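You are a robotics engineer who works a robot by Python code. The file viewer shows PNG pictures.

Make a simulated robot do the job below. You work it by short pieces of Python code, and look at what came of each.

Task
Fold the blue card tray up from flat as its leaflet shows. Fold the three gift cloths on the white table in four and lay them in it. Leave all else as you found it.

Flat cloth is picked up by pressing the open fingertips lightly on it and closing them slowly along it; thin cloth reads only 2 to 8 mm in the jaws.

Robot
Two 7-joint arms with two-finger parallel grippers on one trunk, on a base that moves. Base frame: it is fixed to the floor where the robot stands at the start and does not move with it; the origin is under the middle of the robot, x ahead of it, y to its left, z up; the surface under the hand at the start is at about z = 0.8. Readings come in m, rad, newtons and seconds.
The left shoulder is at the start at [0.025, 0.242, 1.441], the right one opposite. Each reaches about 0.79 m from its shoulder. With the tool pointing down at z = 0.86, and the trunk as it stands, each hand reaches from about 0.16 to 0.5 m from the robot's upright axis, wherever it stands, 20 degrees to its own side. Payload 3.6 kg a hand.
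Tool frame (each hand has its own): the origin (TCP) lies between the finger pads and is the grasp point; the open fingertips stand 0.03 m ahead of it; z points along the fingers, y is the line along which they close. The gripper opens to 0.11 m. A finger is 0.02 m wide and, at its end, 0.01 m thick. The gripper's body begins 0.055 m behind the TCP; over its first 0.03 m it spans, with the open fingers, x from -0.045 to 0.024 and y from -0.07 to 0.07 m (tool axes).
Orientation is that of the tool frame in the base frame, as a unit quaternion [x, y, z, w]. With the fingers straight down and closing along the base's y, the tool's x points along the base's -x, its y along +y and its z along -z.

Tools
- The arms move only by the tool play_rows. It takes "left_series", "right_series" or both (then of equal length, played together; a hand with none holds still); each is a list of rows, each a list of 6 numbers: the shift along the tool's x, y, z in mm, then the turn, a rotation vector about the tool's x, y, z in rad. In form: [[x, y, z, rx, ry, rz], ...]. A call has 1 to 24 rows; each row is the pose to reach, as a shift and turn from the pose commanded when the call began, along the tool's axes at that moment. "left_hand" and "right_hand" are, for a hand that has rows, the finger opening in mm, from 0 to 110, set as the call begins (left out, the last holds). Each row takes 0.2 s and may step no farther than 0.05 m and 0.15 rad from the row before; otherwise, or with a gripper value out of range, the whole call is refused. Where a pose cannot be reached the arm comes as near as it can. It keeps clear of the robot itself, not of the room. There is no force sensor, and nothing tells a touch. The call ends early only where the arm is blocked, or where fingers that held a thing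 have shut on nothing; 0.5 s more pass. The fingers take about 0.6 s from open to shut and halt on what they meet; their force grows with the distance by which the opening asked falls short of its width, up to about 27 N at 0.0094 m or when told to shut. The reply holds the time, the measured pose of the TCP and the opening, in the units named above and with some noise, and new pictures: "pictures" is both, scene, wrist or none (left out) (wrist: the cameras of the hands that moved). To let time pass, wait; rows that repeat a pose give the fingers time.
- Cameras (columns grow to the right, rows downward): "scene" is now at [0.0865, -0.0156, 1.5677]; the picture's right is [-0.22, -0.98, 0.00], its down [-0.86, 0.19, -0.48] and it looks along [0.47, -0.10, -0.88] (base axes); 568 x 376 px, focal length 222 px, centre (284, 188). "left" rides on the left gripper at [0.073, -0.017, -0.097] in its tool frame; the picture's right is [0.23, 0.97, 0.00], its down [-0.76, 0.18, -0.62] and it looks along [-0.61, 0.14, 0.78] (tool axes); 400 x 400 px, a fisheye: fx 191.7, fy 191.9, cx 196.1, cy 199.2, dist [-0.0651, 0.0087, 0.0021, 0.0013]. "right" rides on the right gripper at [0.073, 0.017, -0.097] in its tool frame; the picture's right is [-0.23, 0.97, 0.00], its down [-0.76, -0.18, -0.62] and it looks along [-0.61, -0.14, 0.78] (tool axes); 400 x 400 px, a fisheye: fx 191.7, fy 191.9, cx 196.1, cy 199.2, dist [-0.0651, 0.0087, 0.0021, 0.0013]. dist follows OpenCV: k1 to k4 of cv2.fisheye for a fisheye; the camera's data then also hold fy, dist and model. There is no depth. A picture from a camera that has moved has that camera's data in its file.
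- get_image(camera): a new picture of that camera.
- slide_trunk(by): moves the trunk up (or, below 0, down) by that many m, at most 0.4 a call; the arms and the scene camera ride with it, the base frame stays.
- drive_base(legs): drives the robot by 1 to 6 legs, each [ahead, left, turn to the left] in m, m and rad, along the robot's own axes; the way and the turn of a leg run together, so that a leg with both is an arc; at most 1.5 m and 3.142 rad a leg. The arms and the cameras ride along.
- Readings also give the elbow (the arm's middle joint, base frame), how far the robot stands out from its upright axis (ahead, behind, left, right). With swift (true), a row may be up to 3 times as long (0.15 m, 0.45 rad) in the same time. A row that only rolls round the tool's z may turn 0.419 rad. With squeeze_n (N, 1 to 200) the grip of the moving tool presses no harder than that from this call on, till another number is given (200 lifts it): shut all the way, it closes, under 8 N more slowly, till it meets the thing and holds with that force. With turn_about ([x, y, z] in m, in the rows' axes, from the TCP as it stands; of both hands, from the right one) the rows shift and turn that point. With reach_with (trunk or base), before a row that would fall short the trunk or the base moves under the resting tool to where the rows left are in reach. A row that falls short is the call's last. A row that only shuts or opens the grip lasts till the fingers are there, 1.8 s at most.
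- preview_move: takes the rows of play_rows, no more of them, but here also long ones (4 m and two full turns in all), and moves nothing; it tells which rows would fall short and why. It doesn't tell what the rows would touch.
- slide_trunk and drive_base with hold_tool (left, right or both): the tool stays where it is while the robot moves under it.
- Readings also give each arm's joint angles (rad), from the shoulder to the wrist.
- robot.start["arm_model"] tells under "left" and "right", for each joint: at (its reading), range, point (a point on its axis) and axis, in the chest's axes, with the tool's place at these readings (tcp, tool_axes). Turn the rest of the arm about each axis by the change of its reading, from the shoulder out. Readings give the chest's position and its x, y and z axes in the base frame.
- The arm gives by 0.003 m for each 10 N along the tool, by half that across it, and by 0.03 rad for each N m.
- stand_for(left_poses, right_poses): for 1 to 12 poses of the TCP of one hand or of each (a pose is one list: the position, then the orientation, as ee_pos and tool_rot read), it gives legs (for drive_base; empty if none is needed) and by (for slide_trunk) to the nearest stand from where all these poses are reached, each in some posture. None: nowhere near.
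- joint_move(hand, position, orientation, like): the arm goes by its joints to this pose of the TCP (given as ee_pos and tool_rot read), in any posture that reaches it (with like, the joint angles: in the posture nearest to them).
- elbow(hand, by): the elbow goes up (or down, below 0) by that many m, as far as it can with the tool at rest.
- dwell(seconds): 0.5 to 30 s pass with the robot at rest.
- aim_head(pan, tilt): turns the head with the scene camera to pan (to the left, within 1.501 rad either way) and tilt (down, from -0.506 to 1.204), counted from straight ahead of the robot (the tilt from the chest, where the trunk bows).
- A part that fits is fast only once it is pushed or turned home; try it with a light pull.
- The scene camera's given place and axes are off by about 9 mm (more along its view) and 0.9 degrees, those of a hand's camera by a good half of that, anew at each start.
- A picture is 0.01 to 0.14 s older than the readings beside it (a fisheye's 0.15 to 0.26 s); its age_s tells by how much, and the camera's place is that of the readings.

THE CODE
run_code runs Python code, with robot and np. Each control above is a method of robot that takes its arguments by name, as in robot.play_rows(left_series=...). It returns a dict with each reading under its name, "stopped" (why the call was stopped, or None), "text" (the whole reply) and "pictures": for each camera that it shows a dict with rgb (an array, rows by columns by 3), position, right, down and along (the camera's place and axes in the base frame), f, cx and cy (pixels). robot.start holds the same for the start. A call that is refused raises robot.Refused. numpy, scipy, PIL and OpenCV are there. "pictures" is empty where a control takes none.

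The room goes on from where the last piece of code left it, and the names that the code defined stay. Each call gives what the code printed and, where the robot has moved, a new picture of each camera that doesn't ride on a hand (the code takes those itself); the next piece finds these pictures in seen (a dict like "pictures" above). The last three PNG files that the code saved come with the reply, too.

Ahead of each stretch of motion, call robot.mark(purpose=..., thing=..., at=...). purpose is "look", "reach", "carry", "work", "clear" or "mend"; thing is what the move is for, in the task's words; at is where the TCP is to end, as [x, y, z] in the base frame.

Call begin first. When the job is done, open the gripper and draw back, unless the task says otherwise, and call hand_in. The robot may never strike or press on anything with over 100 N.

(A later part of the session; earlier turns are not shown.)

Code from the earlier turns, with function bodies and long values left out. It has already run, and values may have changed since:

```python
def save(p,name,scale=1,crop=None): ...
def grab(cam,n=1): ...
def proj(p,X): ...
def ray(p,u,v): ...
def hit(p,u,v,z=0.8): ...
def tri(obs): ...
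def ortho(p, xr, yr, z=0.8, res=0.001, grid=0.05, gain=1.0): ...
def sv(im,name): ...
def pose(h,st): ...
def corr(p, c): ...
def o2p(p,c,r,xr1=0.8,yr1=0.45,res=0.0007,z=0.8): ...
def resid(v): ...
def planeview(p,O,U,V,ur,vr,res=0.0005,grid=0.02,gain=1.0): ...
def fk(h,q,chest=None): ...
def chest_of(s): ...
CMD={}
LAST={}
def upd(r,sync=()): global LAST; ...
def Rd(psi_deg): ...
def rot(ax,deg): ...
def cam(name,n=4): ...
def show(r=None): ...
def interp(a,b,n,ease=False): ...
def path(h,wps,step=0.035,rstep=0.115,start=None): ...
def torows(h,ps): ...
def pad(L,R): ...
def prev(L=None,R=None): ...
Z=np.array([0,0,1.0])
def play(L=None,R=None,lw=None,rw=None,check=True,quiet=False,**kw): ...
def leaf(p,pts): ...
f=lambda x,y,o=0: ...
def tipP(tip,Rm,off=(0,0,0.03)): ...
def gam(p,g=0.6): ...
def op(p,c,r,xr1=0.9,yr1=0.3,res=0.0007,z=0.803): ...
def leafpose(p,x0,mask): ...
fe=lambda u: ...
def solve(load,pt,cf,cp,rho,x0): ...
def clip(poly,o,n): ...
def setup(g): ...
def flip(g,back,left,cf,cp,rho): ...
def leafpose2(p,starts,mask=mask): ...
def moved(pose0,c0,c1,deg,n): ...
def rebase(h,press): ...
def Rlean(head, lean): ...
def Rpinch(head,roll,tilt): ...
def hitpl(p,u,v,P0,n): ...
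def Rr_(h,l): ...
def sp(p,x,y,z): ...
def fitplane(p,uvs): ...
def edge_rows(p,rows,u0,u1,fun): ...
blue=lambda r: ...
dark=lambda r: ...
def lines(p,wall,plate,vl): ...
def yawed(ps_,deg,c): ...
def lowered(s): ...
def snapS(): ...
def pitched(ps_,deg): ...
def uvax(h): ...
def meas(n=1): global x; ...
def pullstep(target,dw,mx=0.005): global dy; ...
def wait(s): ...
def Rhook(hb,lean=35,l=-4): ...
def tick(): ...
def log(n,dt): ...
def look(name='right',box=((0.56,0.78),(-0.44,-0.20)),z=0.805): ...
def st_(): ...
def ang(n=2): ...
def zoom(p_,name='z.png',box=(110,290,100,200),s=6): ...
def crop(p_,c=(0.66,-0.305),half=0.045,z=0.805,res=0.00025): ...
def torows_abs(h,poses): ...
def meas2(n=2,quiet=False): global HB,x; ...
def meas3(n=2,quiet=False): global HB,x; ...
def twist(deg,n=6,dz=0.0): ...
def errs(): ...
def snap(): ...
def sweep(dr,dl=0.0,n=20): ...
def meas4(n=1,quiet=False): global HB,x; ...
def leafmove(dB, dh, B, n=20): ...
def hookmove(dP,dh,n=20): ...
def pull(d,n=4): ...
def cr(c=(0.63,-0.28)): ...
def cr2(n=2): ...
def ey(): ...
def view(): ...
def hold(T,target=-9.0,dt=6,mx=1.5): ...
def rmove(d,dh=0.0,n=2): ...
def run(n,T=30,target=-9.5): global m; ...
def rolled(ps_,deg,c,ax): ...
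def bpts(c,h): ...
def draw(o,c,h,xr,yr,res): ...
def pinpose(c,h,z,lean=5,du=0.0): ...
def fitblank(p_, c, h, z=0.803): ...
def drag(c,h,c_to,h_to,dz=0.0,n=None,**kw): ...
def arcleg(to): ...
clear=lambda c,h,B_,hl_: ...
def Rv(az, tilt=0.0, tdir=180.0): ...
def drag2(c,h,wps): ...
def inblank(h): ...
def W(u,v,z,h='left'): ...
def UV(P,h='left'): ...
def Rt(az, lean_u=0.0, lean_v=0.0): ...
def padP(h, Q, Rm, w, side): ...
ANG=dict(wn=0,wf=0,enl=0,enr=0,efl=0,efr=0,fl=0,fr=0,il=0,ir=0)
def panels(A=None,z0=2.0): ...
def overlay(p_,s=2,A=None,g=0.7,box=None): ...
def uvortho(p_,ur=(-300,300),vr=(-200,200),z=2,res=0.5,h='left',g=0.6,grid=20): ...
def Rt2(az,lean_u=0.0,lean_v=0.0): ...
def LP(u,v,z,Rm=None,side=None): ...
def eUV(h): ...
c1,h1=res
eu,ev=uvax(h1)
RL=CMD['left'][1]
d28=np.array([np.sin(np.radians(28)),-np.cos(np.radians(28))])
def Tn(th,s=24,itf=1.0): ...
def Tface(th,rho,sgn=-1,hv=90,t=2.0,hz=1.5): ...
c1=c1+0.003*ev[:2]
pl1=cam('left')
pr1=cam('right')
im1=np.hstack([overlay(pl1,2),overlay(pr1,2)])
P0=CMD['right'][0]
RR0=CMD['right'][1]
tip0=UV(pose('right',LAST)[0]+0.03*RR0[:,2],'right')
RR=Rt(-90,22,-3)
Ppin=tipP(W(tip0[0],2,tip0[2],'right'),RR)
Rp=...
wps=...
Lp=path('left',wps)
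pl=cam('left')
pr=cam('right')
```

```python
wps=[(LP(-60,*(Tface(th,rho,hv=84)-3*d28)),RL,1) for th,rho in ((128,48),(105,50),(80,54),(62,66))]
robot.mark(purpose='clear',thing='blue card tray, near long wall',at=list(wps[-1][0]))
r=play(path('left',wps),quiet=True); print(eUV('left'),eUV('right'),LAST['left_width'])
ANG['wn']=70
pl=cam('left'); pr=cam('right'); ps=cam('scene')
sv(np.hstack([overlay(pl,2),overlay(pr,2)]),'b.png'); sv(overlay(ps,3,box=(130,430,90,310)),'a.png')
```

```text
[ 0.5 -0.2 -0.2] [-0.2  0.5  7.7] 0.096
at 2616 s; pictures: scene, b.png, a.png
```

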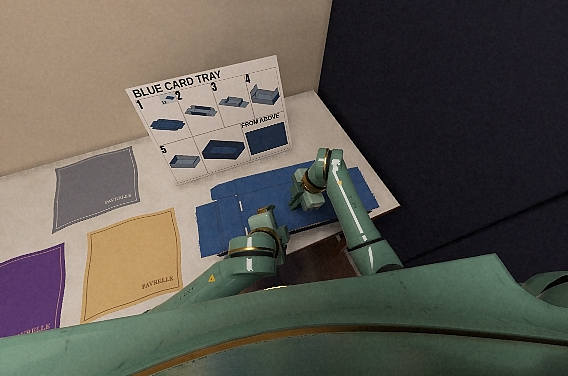

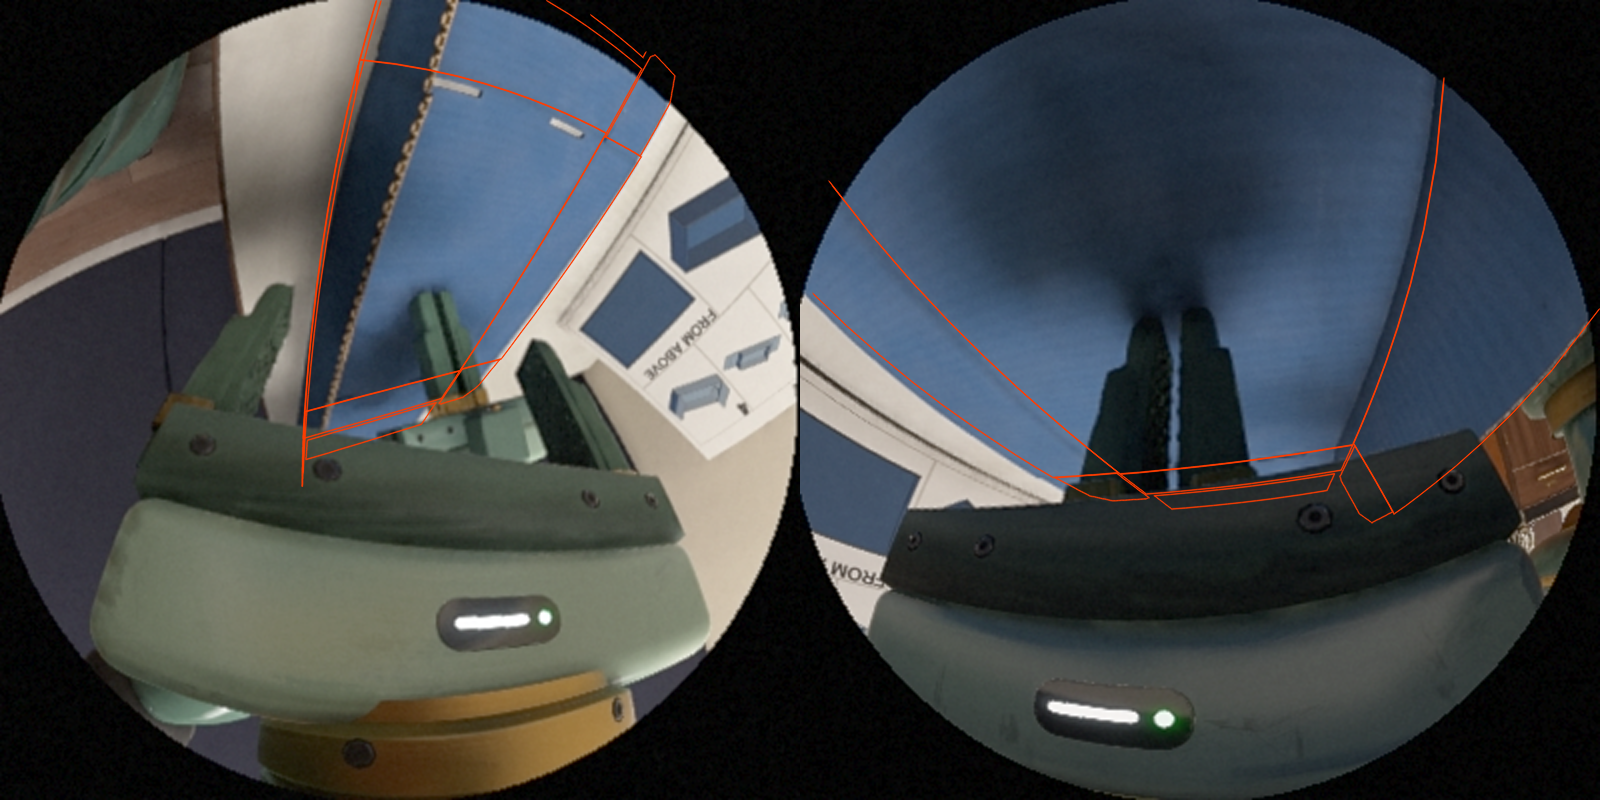

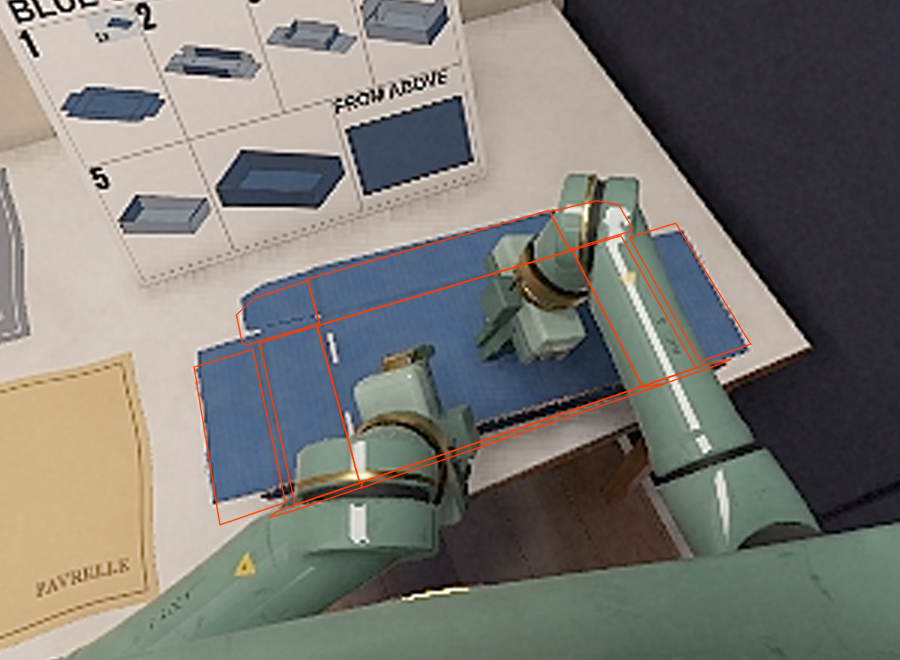

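```python
from scipy.optimize import least_squares
res=fitblank(ps,c1,h1-2); print(res,UV(np.r_[res[0],0.8]))
c1,h1=res; eu,ev=uvax(h1)
def plane_of(p_,px,s=2):
    # (v,z) direction of the rays of pixels on a line that runs along u
    out_=[]
    for x,y in px:
        d=ray(p_,(x+0.5)/s-0.5,(y+0.5)/s-0.5); d=d[1] if isinstance(d,tuple) else d
        out_.append((d@eu,d@ev,d[2]))
    return np.array(out_)
def wallfit(p_,top,bot,sgn=-1,zb=2,s=2):
    o=p_['position']-np.r_[c1,0.801]; o=np.array([o@eu,o@ev,o[2]])*1000
    D=plane_of(p_,bot,s); B=o+D*((zb-o[2])/D[:,2:]); k=np.polyfit(B[:,0],B[:,1],1); print('crease',np.round(B[:,:2],1).tolist())
    D=plane_of(p_,top,s); res_=[]
    for d in D:
        f=lambda q:(o+q[0]*d-np.array([o[0]+q[0]*d[0],np.polyval(k,o[0]+q[0]*d[0])+sgn*60*np.cos(q[1]),2+60*np.sin(q[1])]))[1:]
        q=least_squares(f,[80,1.4]).x; res_.append(round(np.degrees(q[1]),1))
    return res_
print(wallfit(pl,[(448,10),(428,80),(390,190),(358,300),(326,415)],[(378,60),(343,190),(322,300)]))
print(wallfit(pr,[(785,330),(685,435)],[(634,100),(612,250),(560,410)]))
ANG['wn']=80
sv(np.hstack([overlay(pl,2),overlay(pr,2)]),'b.png'); sv(overlay(ps,3,box=(130,430,90,310)),'a.png')
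```

```text
(array([ 0.4528, -0.2256]), np.float64(-2.0807927663396466)) [2.4 5.4 0. ]
crease [[-145.8, -91.5], [-74.7, -89.8], [4.8, -87.3]]
[np.float64(78.7), np.float64(80.4), np.float64(80.2), np.float64(80.1), np.float64(78.2)]
crease [[87.8, -85.6], [31.9, -88.2], [-87.7, -91.9]]
[np.float64(68.6), np.float64(67.8)]
at 2616 s; pictures: b.png, a.png
```

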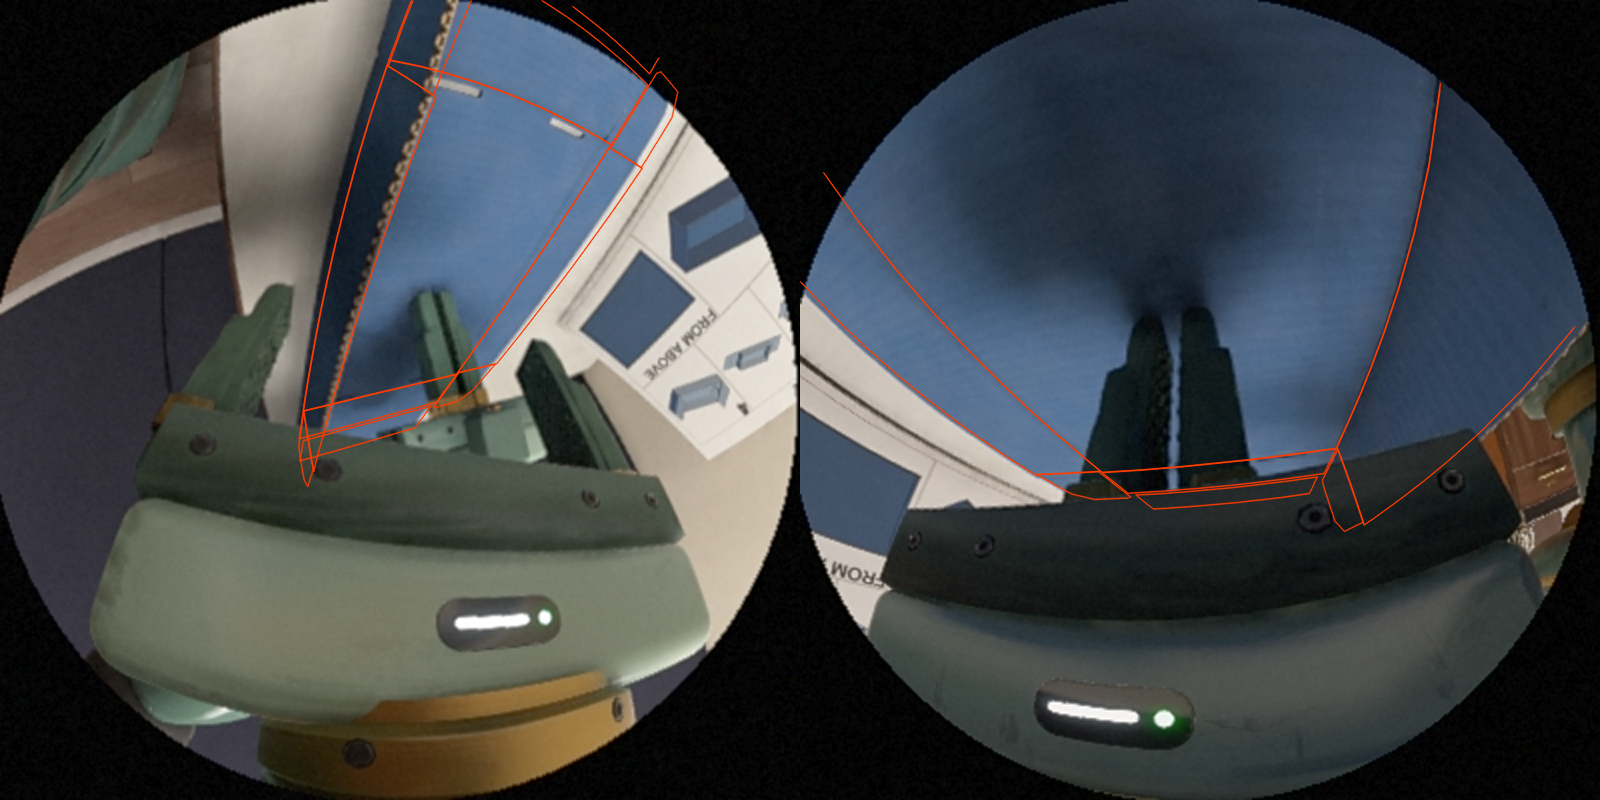

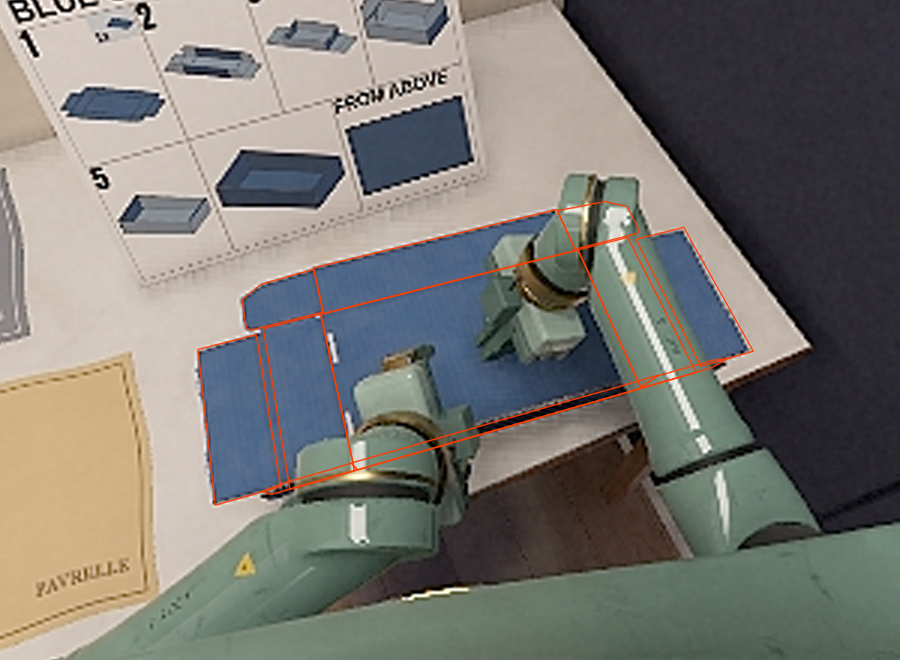

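```python
ANG['wn']=79
print(UV([0.670,-0.315,0.8]),UV([0.641,0.096,0.8]), UV(pose('right',LAST)[0]+0.03*RR[:,2],'right'))
RL=Rt2(90,-5,2.8)
def LF(u,v,z,Rm=None): return LP(u,v,z,Rm,ev)
Rm=Rt2(90,-14,-14)
Lp=path('left',[(LP(-60,-105,82,Rm),Rm),(LF(-62,70,82),RL),(LF(-62,154,30),RL),(LF(-62,154,1),RL,2)])
print(len(Lp),prev(Lp)); print(Lp[-1][0])
```

```text
[ 81.5 220.3   0. ] [-328.2  176.4    0. ] [ 5.6 -2.6  5.6]
11 every row is in reach
[ 0.5626 -0.1649  0.8332]
at 2616 s; pictures: scene
```

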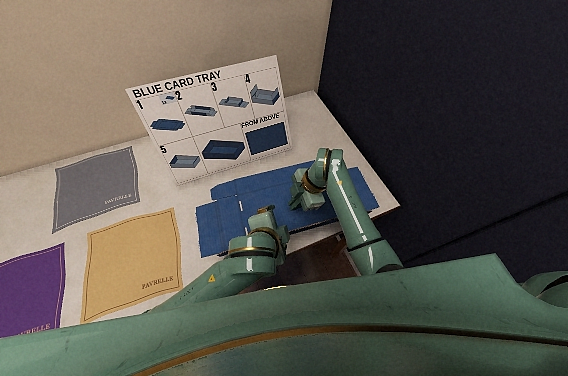

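```python
robot.mark(purpose='reach',thing='blue card tray, far long wall',at=list(Lp[-1][0]))
r=play(Lp,quiet=True); print(eUV('left'),eUV('right'),LAST['left_width'])
pl=cam('left'); sv(overlay(pl,2),'b.png'); sv(uvortho(pl,(-200,60),(0,220),res=0.4),'a.png')
```

```text
[ 0.6 -0.2  0.3] [-0.2  0.6  7.7] 0.096
at 2618 s; pictures: scene, b.png, a.png
```

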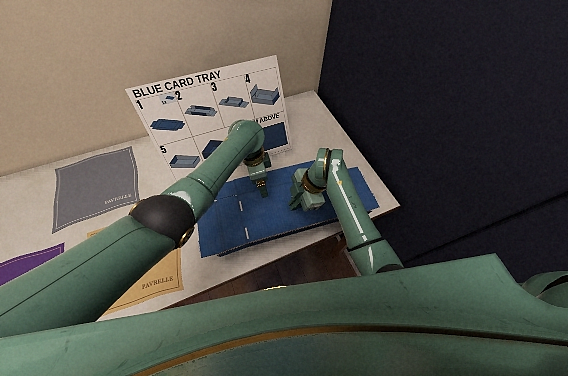

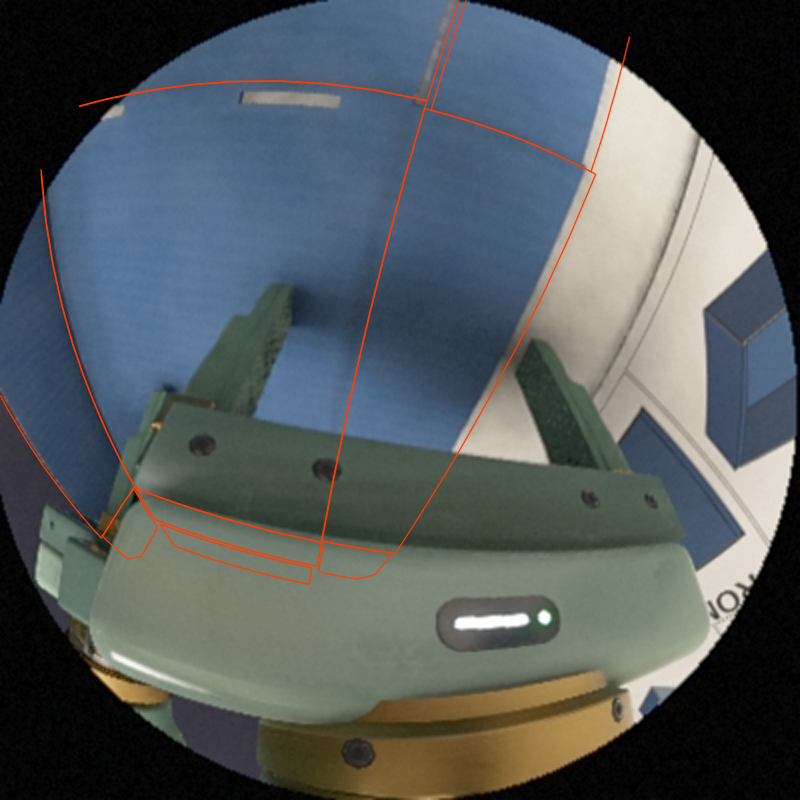

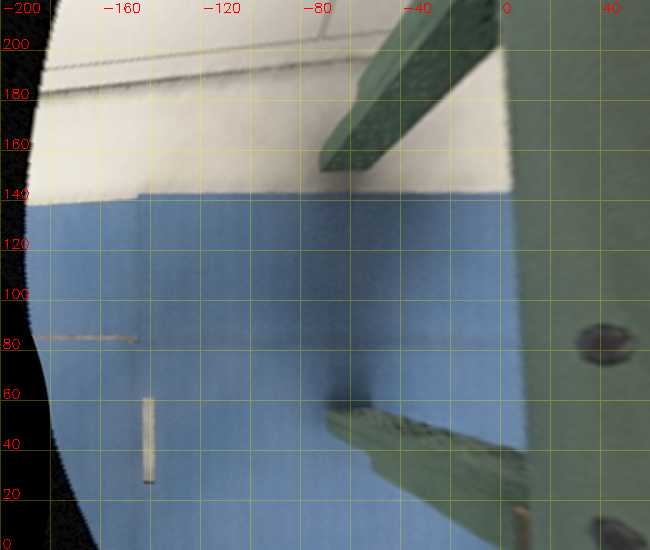

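```python
wps=[(LF(-62,146,0.2),RL,1),(LF(-62,141.5,0.2),RL,1)]
for th in (11,28,48,66):
    t=np.radians(th); wps.append((LF(-62,86+55.3*np.cos(t),0.2+56*np.sin(t)),RL,1))
robot.mark(purpose='work',thing='blue card tray, far long wall',at=list(wps[-1][0]))
r=play(path('left',wps),path('right',[(Ppin-np.array([0,0,0.0105]),RR,1)]),quiet=True); print(eUV('left'),eUV('right'),LAST['left_width'])
ANG['wf']=60
pl=cam('left'); pr=cam('right'); sv(np.hstack([overlay(pl,2),overlay(pr,2)]),'b.png')
```

```text
[-0.8 -0.7  0.3] [-0.2  0.6 10.1] 0.096
at 2620 s; pictures: scene, b.png
```

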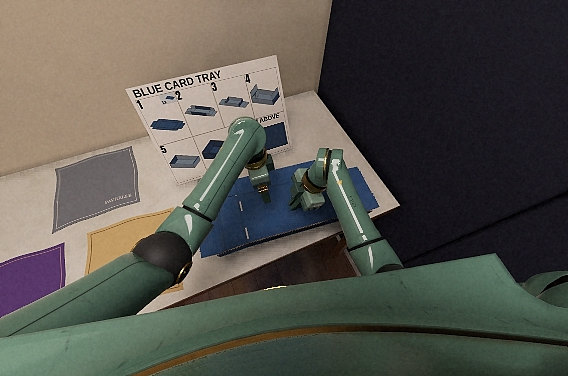

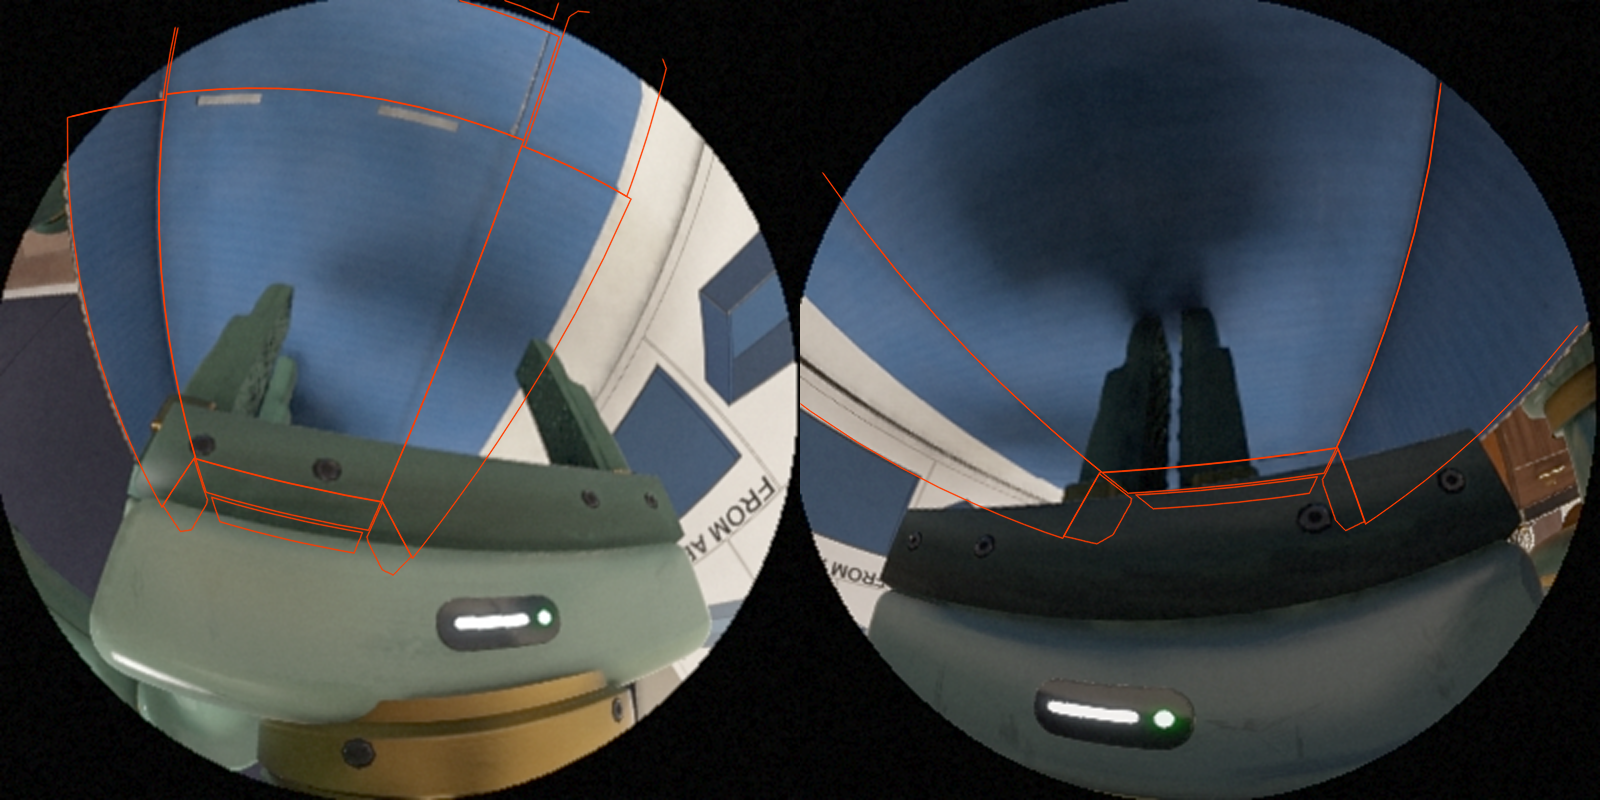

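```python
ANG['wf']=0
def wallpose(th,u=25,rho=46,lu=15):
    a=np.radians(th); return (W(u,-88-rho*np.cos(a),-1+rho*np.sin(a),'right'),Rt2(-90,lu,th-90))
Pa,Ra=wallpose(79,rho=104); Pb,Rb=wallpose(79); Pc,Rc=wallpose(57)
Rp=path('right',[(CMD['right'][0]+np.array([0,0,0.05]),None),(tipP(W(25,-70,80,'right'),Ra),Ra),(Pa,Ra),(Pb,Rb),wallpose(68),(Pc,Rc)])
print(prev(None,Rp))
wL=110
for lu in (-8,-20):
  for lv in (15,20,25):
    Rm=Rt2(90,lu,lv); print(lu,lv,prev(path('left',[(LF(-62,153,24,Rm),Rm)]))[:200])
show()
```

```text
right hand would fall short: row 12 (row 12: the arm would meet the robot's body; short by 0.007 m and 0.14 rad; another posture of the arm reaches the last pose; with reach_with the robot looks for a place from which the rows are in reach)
-8 15 every row is in reach
-8 20 left hand would fall short: row 3 (row 3: the arm is stretched; short by 0.006 m and 0.035 rad; the last pose is in reach with the trunk moved by -0.1 m; with reach_with the robot looks for a place fr
-8 25 left hand would fall short: row 4 (row 4: the arm is stretched; short by 0.014 m and 0.105 rad; the last pose is in reach with the trunk moved by -0.15 m; with reach_with the robot looks for a place f
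-20 15 every row is in reach
-20 20 every row is in reach
-20 25 left hand would fall short: row 5 (row 5: the arm is stretched; short by 0.007 m and 0.052 rad; the last pose is in reach with the trunk moved by -0.1 m; with reach_with the robot looks for a place fr
left [ 0.5164 -0.1624  0.8839] err mm [-0.7  0.8  0.3] rot err [-0.001 -0.002  0.   ] w 0.096 elbow [0.317, 0.053, 1.059] q [0.583, -0.154, -0.586, 1.201, 0.981, -2.091, -0.105]
right [ 0.4487 -0.2423  0.8363] err mm [ 0.6  0.2 10.1] rot err [ 0.004 -0.    -0.   ] w 0.0063 elbow [0.1522, -0.3161, 1.008] q [0.197, -0.077, -0.164, 1.536, 2.819, 1.998, 0.942]
t 2620.1 stopped None base [0.0783, -0.0881, -0.163] out [0.52, 0.31, 0.3, 0.3] chest [0.095, -0.0906, 1.3121]
at 2620 s; pictures: scene
```

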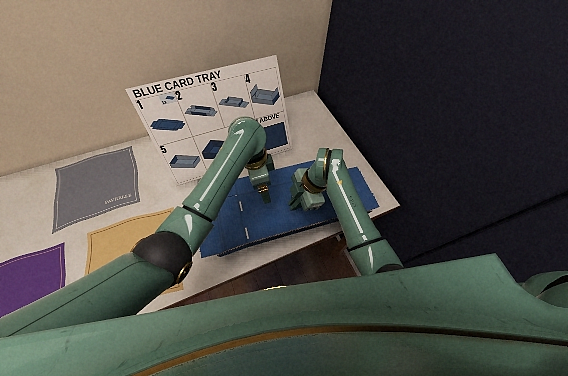

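```python
for u,lu in ((50,20),(70,15),(70,28),(90,20)):
    Pa,Ra=wallpose(79,u,104,lu); Pb,Rb=wallpose(79,u,46,lu); Pc,Rc=wallpose(57,u,46,lu)
    Rp=path('right',[(CMD['right'][0]+np.array([0,0,0.05]),None),(Pa,Ra),(Pb,Rb),wallpose(68,u,46,lu),(Pc,Rc)])
    print(u,lu,prev(None,Rp)[:160])
```

```text
50 20 right hand would fall short: row 10, 11, 12 (row 10: the arm would meet the robot's body; short by 0.006 m and 0.14 rad; another posture of the arm reaches the 
70 15 right hand would fall short: row 11, 12 (row 11: the arm would meet the robot's body; short by 0.006 m and 0.14 rad; another posture of the arm reaches the last
70 28 right hand would fall short: row 7, 8, 9, 10, 11, 12 (row 7: the arm would meet the robot's body; short by 0.01 m and 0.0 rad; another posture of the arm reache
90 20 right hand would fall short: row 9, 10, 11, 12 (row 9: the arm would meet the robot's body; short by 0.003 m and 0.052 rad; another posture of the arm reaches t
at 2620 s; pictures: scene
```

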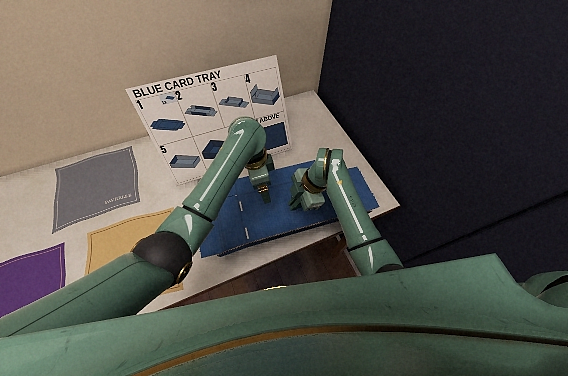

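```python
for u,lu in ((10,0),(30,0),(30,8),(50,0),(50,-8),(70,0)):
    Pa,Ra=wallpose(79,u,104,lu); Pb,Rb=wallpose(79,u,46,lu); Pc,Rc=wallpose(57,u,46,lu)
    Rp=path('right',[(CMD['right'][0]+np.array([0,0,0.05]),None),(Pa,Ra),(Pb,Rb),wallpose(68,u,46,lu),(Pc,Rc)])
    print(u,lu,len(Rp),prev(None,Rp)[:160])
```

```text
10 0 12 every row is in reach
30 0 12 every row is in reach
30 8 12 every row is in reach
50 0 12 every row is in reach
50 -8 13 every row is in reach
70 0 12 every row is in reach
at 2620 s; pictures: scene
```

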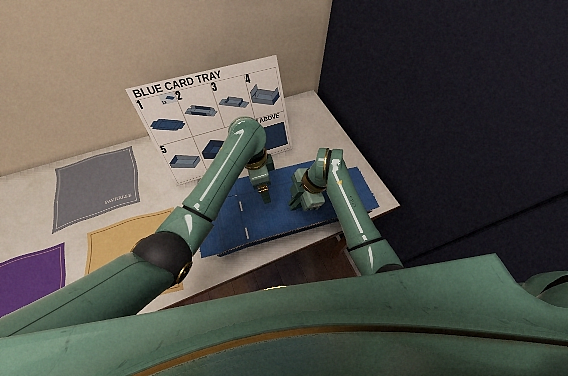

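```python
uP,luP=20,5
RL=Rt2(90,-20,20)
Pa,Ra=wallpose(79,uP,108,luP); Pb,Rb=wallpose(79,uP,46,luP)
Rp=path('right',[(CMD['right'][0]+np.array([0,0,0.07])-0.015*ev,Rt2(-90,14,-6)),(Pa,Ra),(Pb,Rb)])
Lp=path('left',[(LF(-62,154,26),RL,8)])
print(prev(Lp,Rp))
robot.mark(purpose='mend',thing='blue card tray, near long wall',at=list(Pb))
r=play(Lp,Rp,lw=110,rw=36,quiet=True); print(eUV('left'),eUV('right'),LAST['left_width'])
pl=cam('left'); pr=cam('right'); sv(np.hstack([overlay(pl,2),overlay(pr,2)]),'b.png')
```

```text
every row is in reach
[ 0.5  0.  -0.1] [-0.1 -0.4  0. ] 0.11
at 2623 s; pictures: scene, b.png
```

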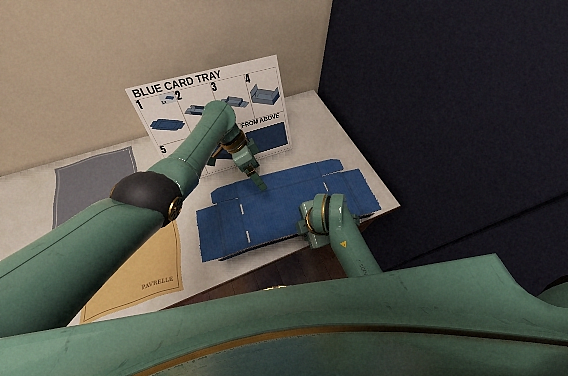

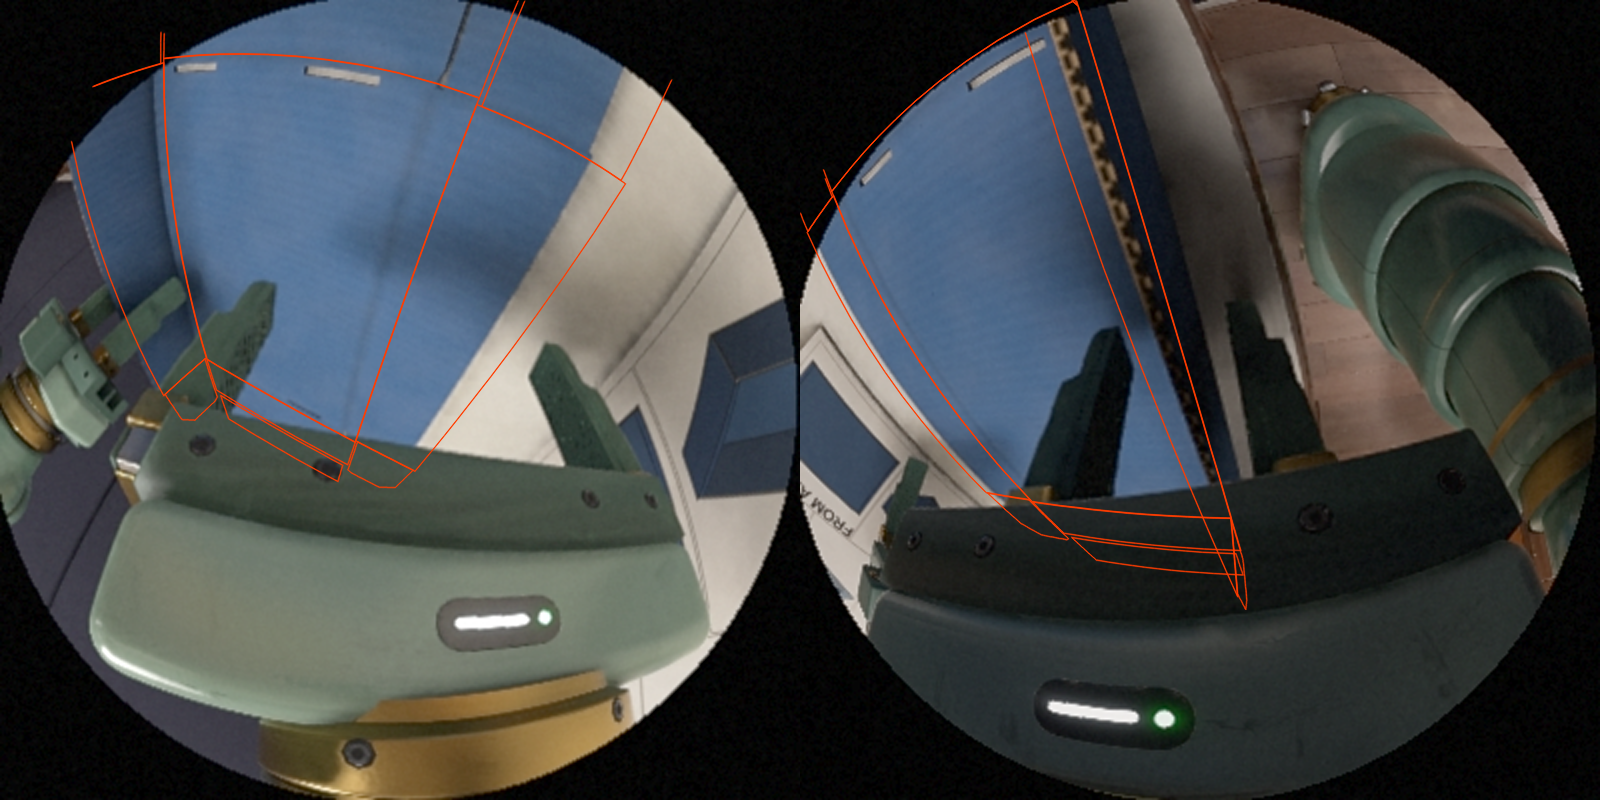

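```python
ps=cam('scene'); res=fitblank(ps,c1-0.008*ev[:2],h1+1); print(res,UV(np.r_[res[0],0.8]))
c1,h1=res; eu,ev=uvax(h1)
sv(np.hstack([overlay(pl,2),overlay(pr,2)]),'b.png'); sv(overlay(ps,3,box=(130,430,90,310)),'a.png')
print(UV(pose('right',LAST)[0],'right'))
print(wallfit(pr,[(257,20),(300,150),(350,290),(408,470)],[(312,30),(370,170),(420,370)]))
```

```text
(array([ 0.4427, -0.2266]), np.float64(-1.5348823810759242)) [  1.4 -10.    0. ]
[ 17.6 -87.3  44.2]
crease [[126.8, -86.5], [70.7, -91.4], [-14.8, -91.0]]
[np.float64(82.3), np.float64(82.8), np.float64(82.9), np.float64(85.0)]
at 2623 s; pictures: b.png, a.png
```

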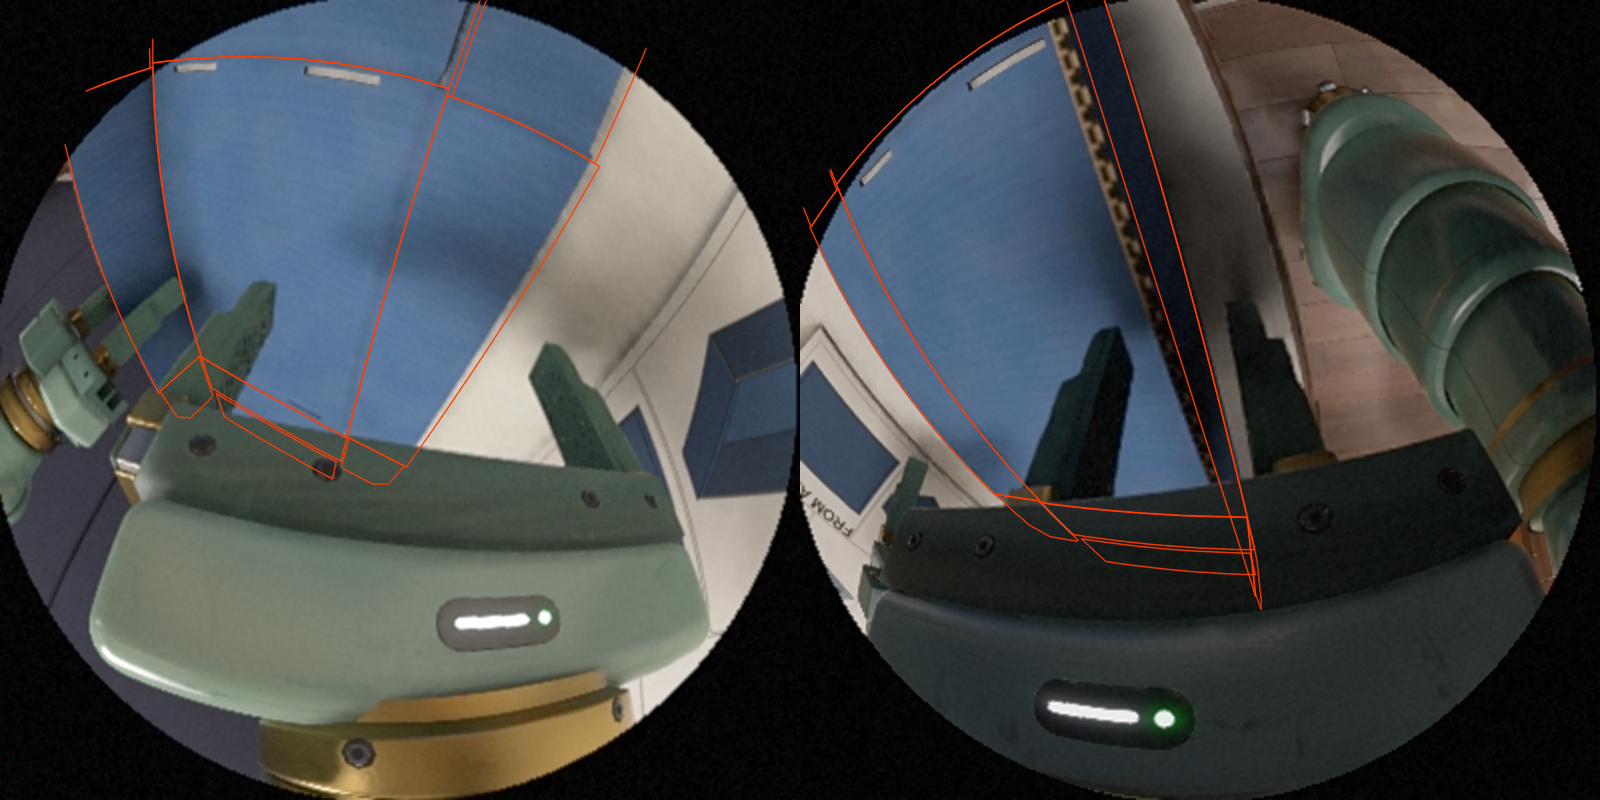

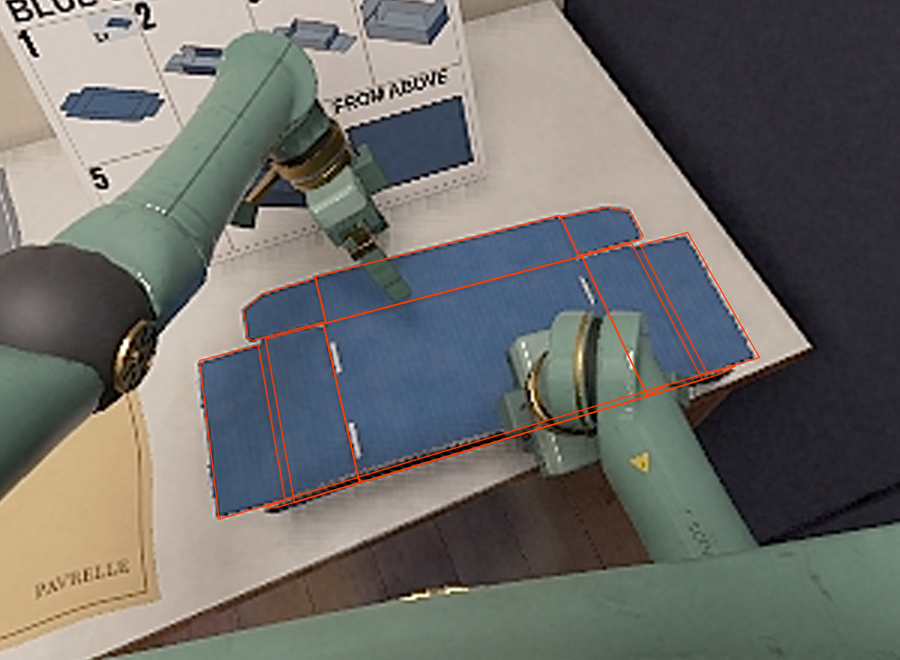

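```python
ANG['wn']=82; luP=3; uP=18
Pb,Rb=wallpose(82,uP,46,luP)
print(prev(None,path('right',[(Pb,Rb),wallpose(70,uP,46,luP),wallpose(60,uP,46,luP)])))
robot.mark(purpose='mend',thing='blue card tray, near long wall',at=list(wallpose(60,uP,46,luP)[0]))
r=play(None,path('right',[(Pb,Rb,3)]),rw=0,squeeze_n=15,quiet=True); print(eUV('right'),LAST['right_width'])
r=play(None,path('right',[wallpose(75,uP,46,luP),wallpose(67,uP,46,luP),wallpose(60,uP,46,luP)],rstep=0.145),quiet=True); print(eUV('right'),LAST['right_width'])
pl=cam('left'); pr=cam('right'); sv(np.hstack([overlay(pl,2),overlay(pr,2)]),'b.png')
```

```text
every row is in reach
[-0.8 -0.4  0.1] 0.0062
[-0.5 -0.4 -0. ] 0.0025
at 2626 s; pictures: scene, b.png
```

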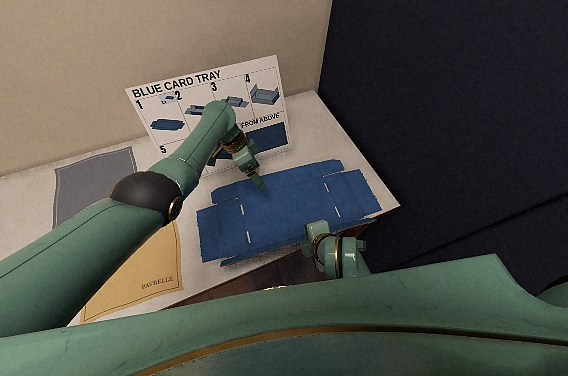

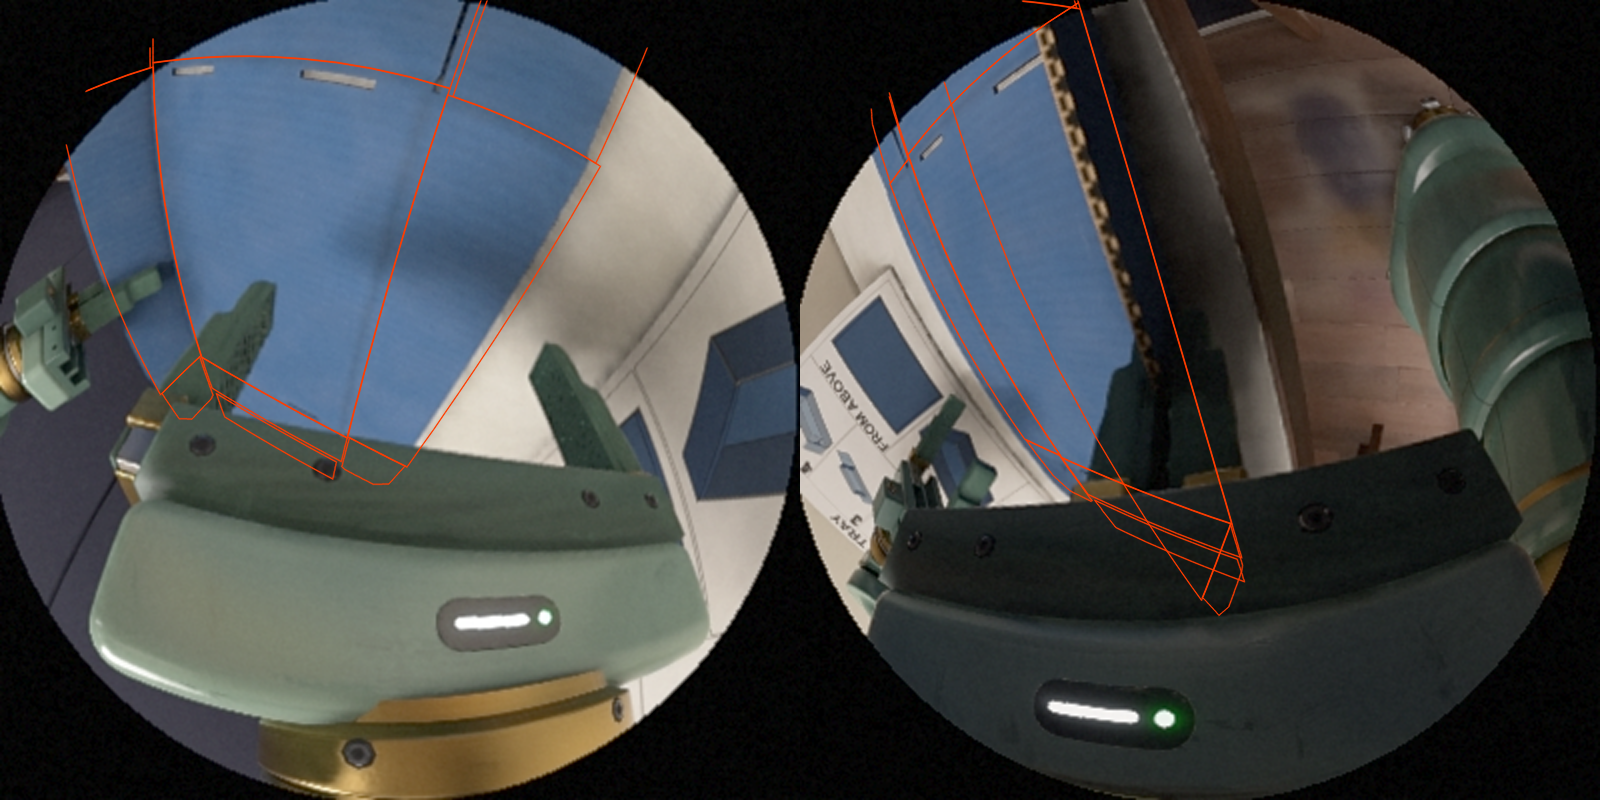

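```python
def wp2(th,dv=0,dz=0,lu=3,u=uP):
    P,Rm=wallpose(th,u,46,lu); return (P+dv/1000*ev+dz/1000*Z,Rm)
for th,dv in ((50,0),(45,0),(45,12),(40,12),(40,20),(35,20)):
    print(th,dv,prev(None,path('right',[wp2((60+th)/2,dv/2),wp2(th,dv)]))[:150])
show()
sv(uvortho(pl,(-200,60),(0,220),res=0.4),'a.png')
```

```text
50 0 every row is in reach
45 0 every row is in reach
45 12 every row is in reach
40 12 every row is in reach
40 20 every row is in reach
35 20 every row is in reach
left [ 0.567  -0.1581  0.8713] err mm [-0.3 -0.7 -0. ] rot err [ 0.     0.001 -0.003] w 0.11 elbow [0.3892, 0.035, 1.132] q [0.915, -0.188, -0.372, 0.482, 1.203, -1.812, -0.538]
right [ 0.3309 -0.2411  0.8418] err mm [-0.4  0.5 -0. ] rot err [0.002 0.    0.   ] w 0.0025 elbow [-0.0499, -0.2922, 1.0271] q [-0.461, -0.03, -0.358, 2.084, 2.566, 1.265, 1.367]
t 2625.6 stopped None base [0.0783, -0.0881, -0.163] out [0.61, 0.31, 0.3, 0.3] chest [0.0966, -0.0911, 1.3119]
at 2626 s; pictures: scene, a.png
```

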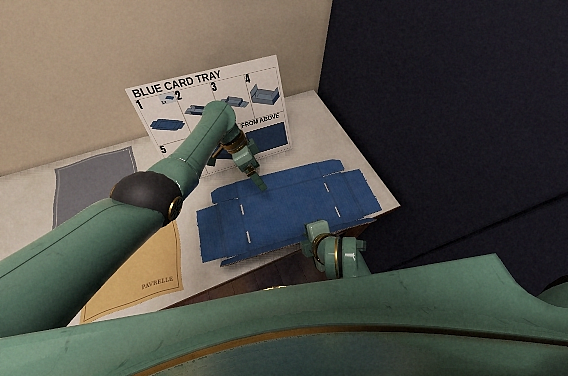

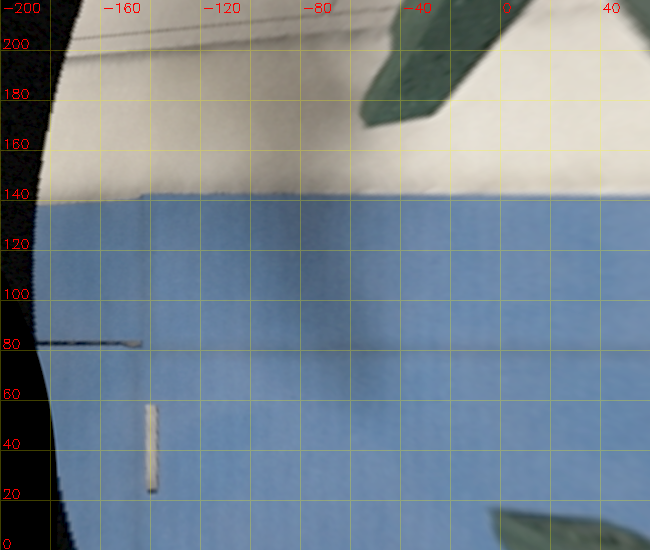

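```python
r=play(None,path('right',[wp2(52,2),wp2(44,4)],rstep=0.145),quiet=True); print(eUV('right'),LAST['right_width'])
pl=cam('left'); pr=cam('right'); ps=cam('scene'); sv(np.hstack([overlay(pl,2),overlay(pr,2)]),'b.png'); sv(overlay(ps,3,box=(130,430,90,310)),'a.png')
```

```text
[ 0.3 -0.3 -0.1] 0.0025
at 2626 s; pictures: scene, b.png, a.png
```

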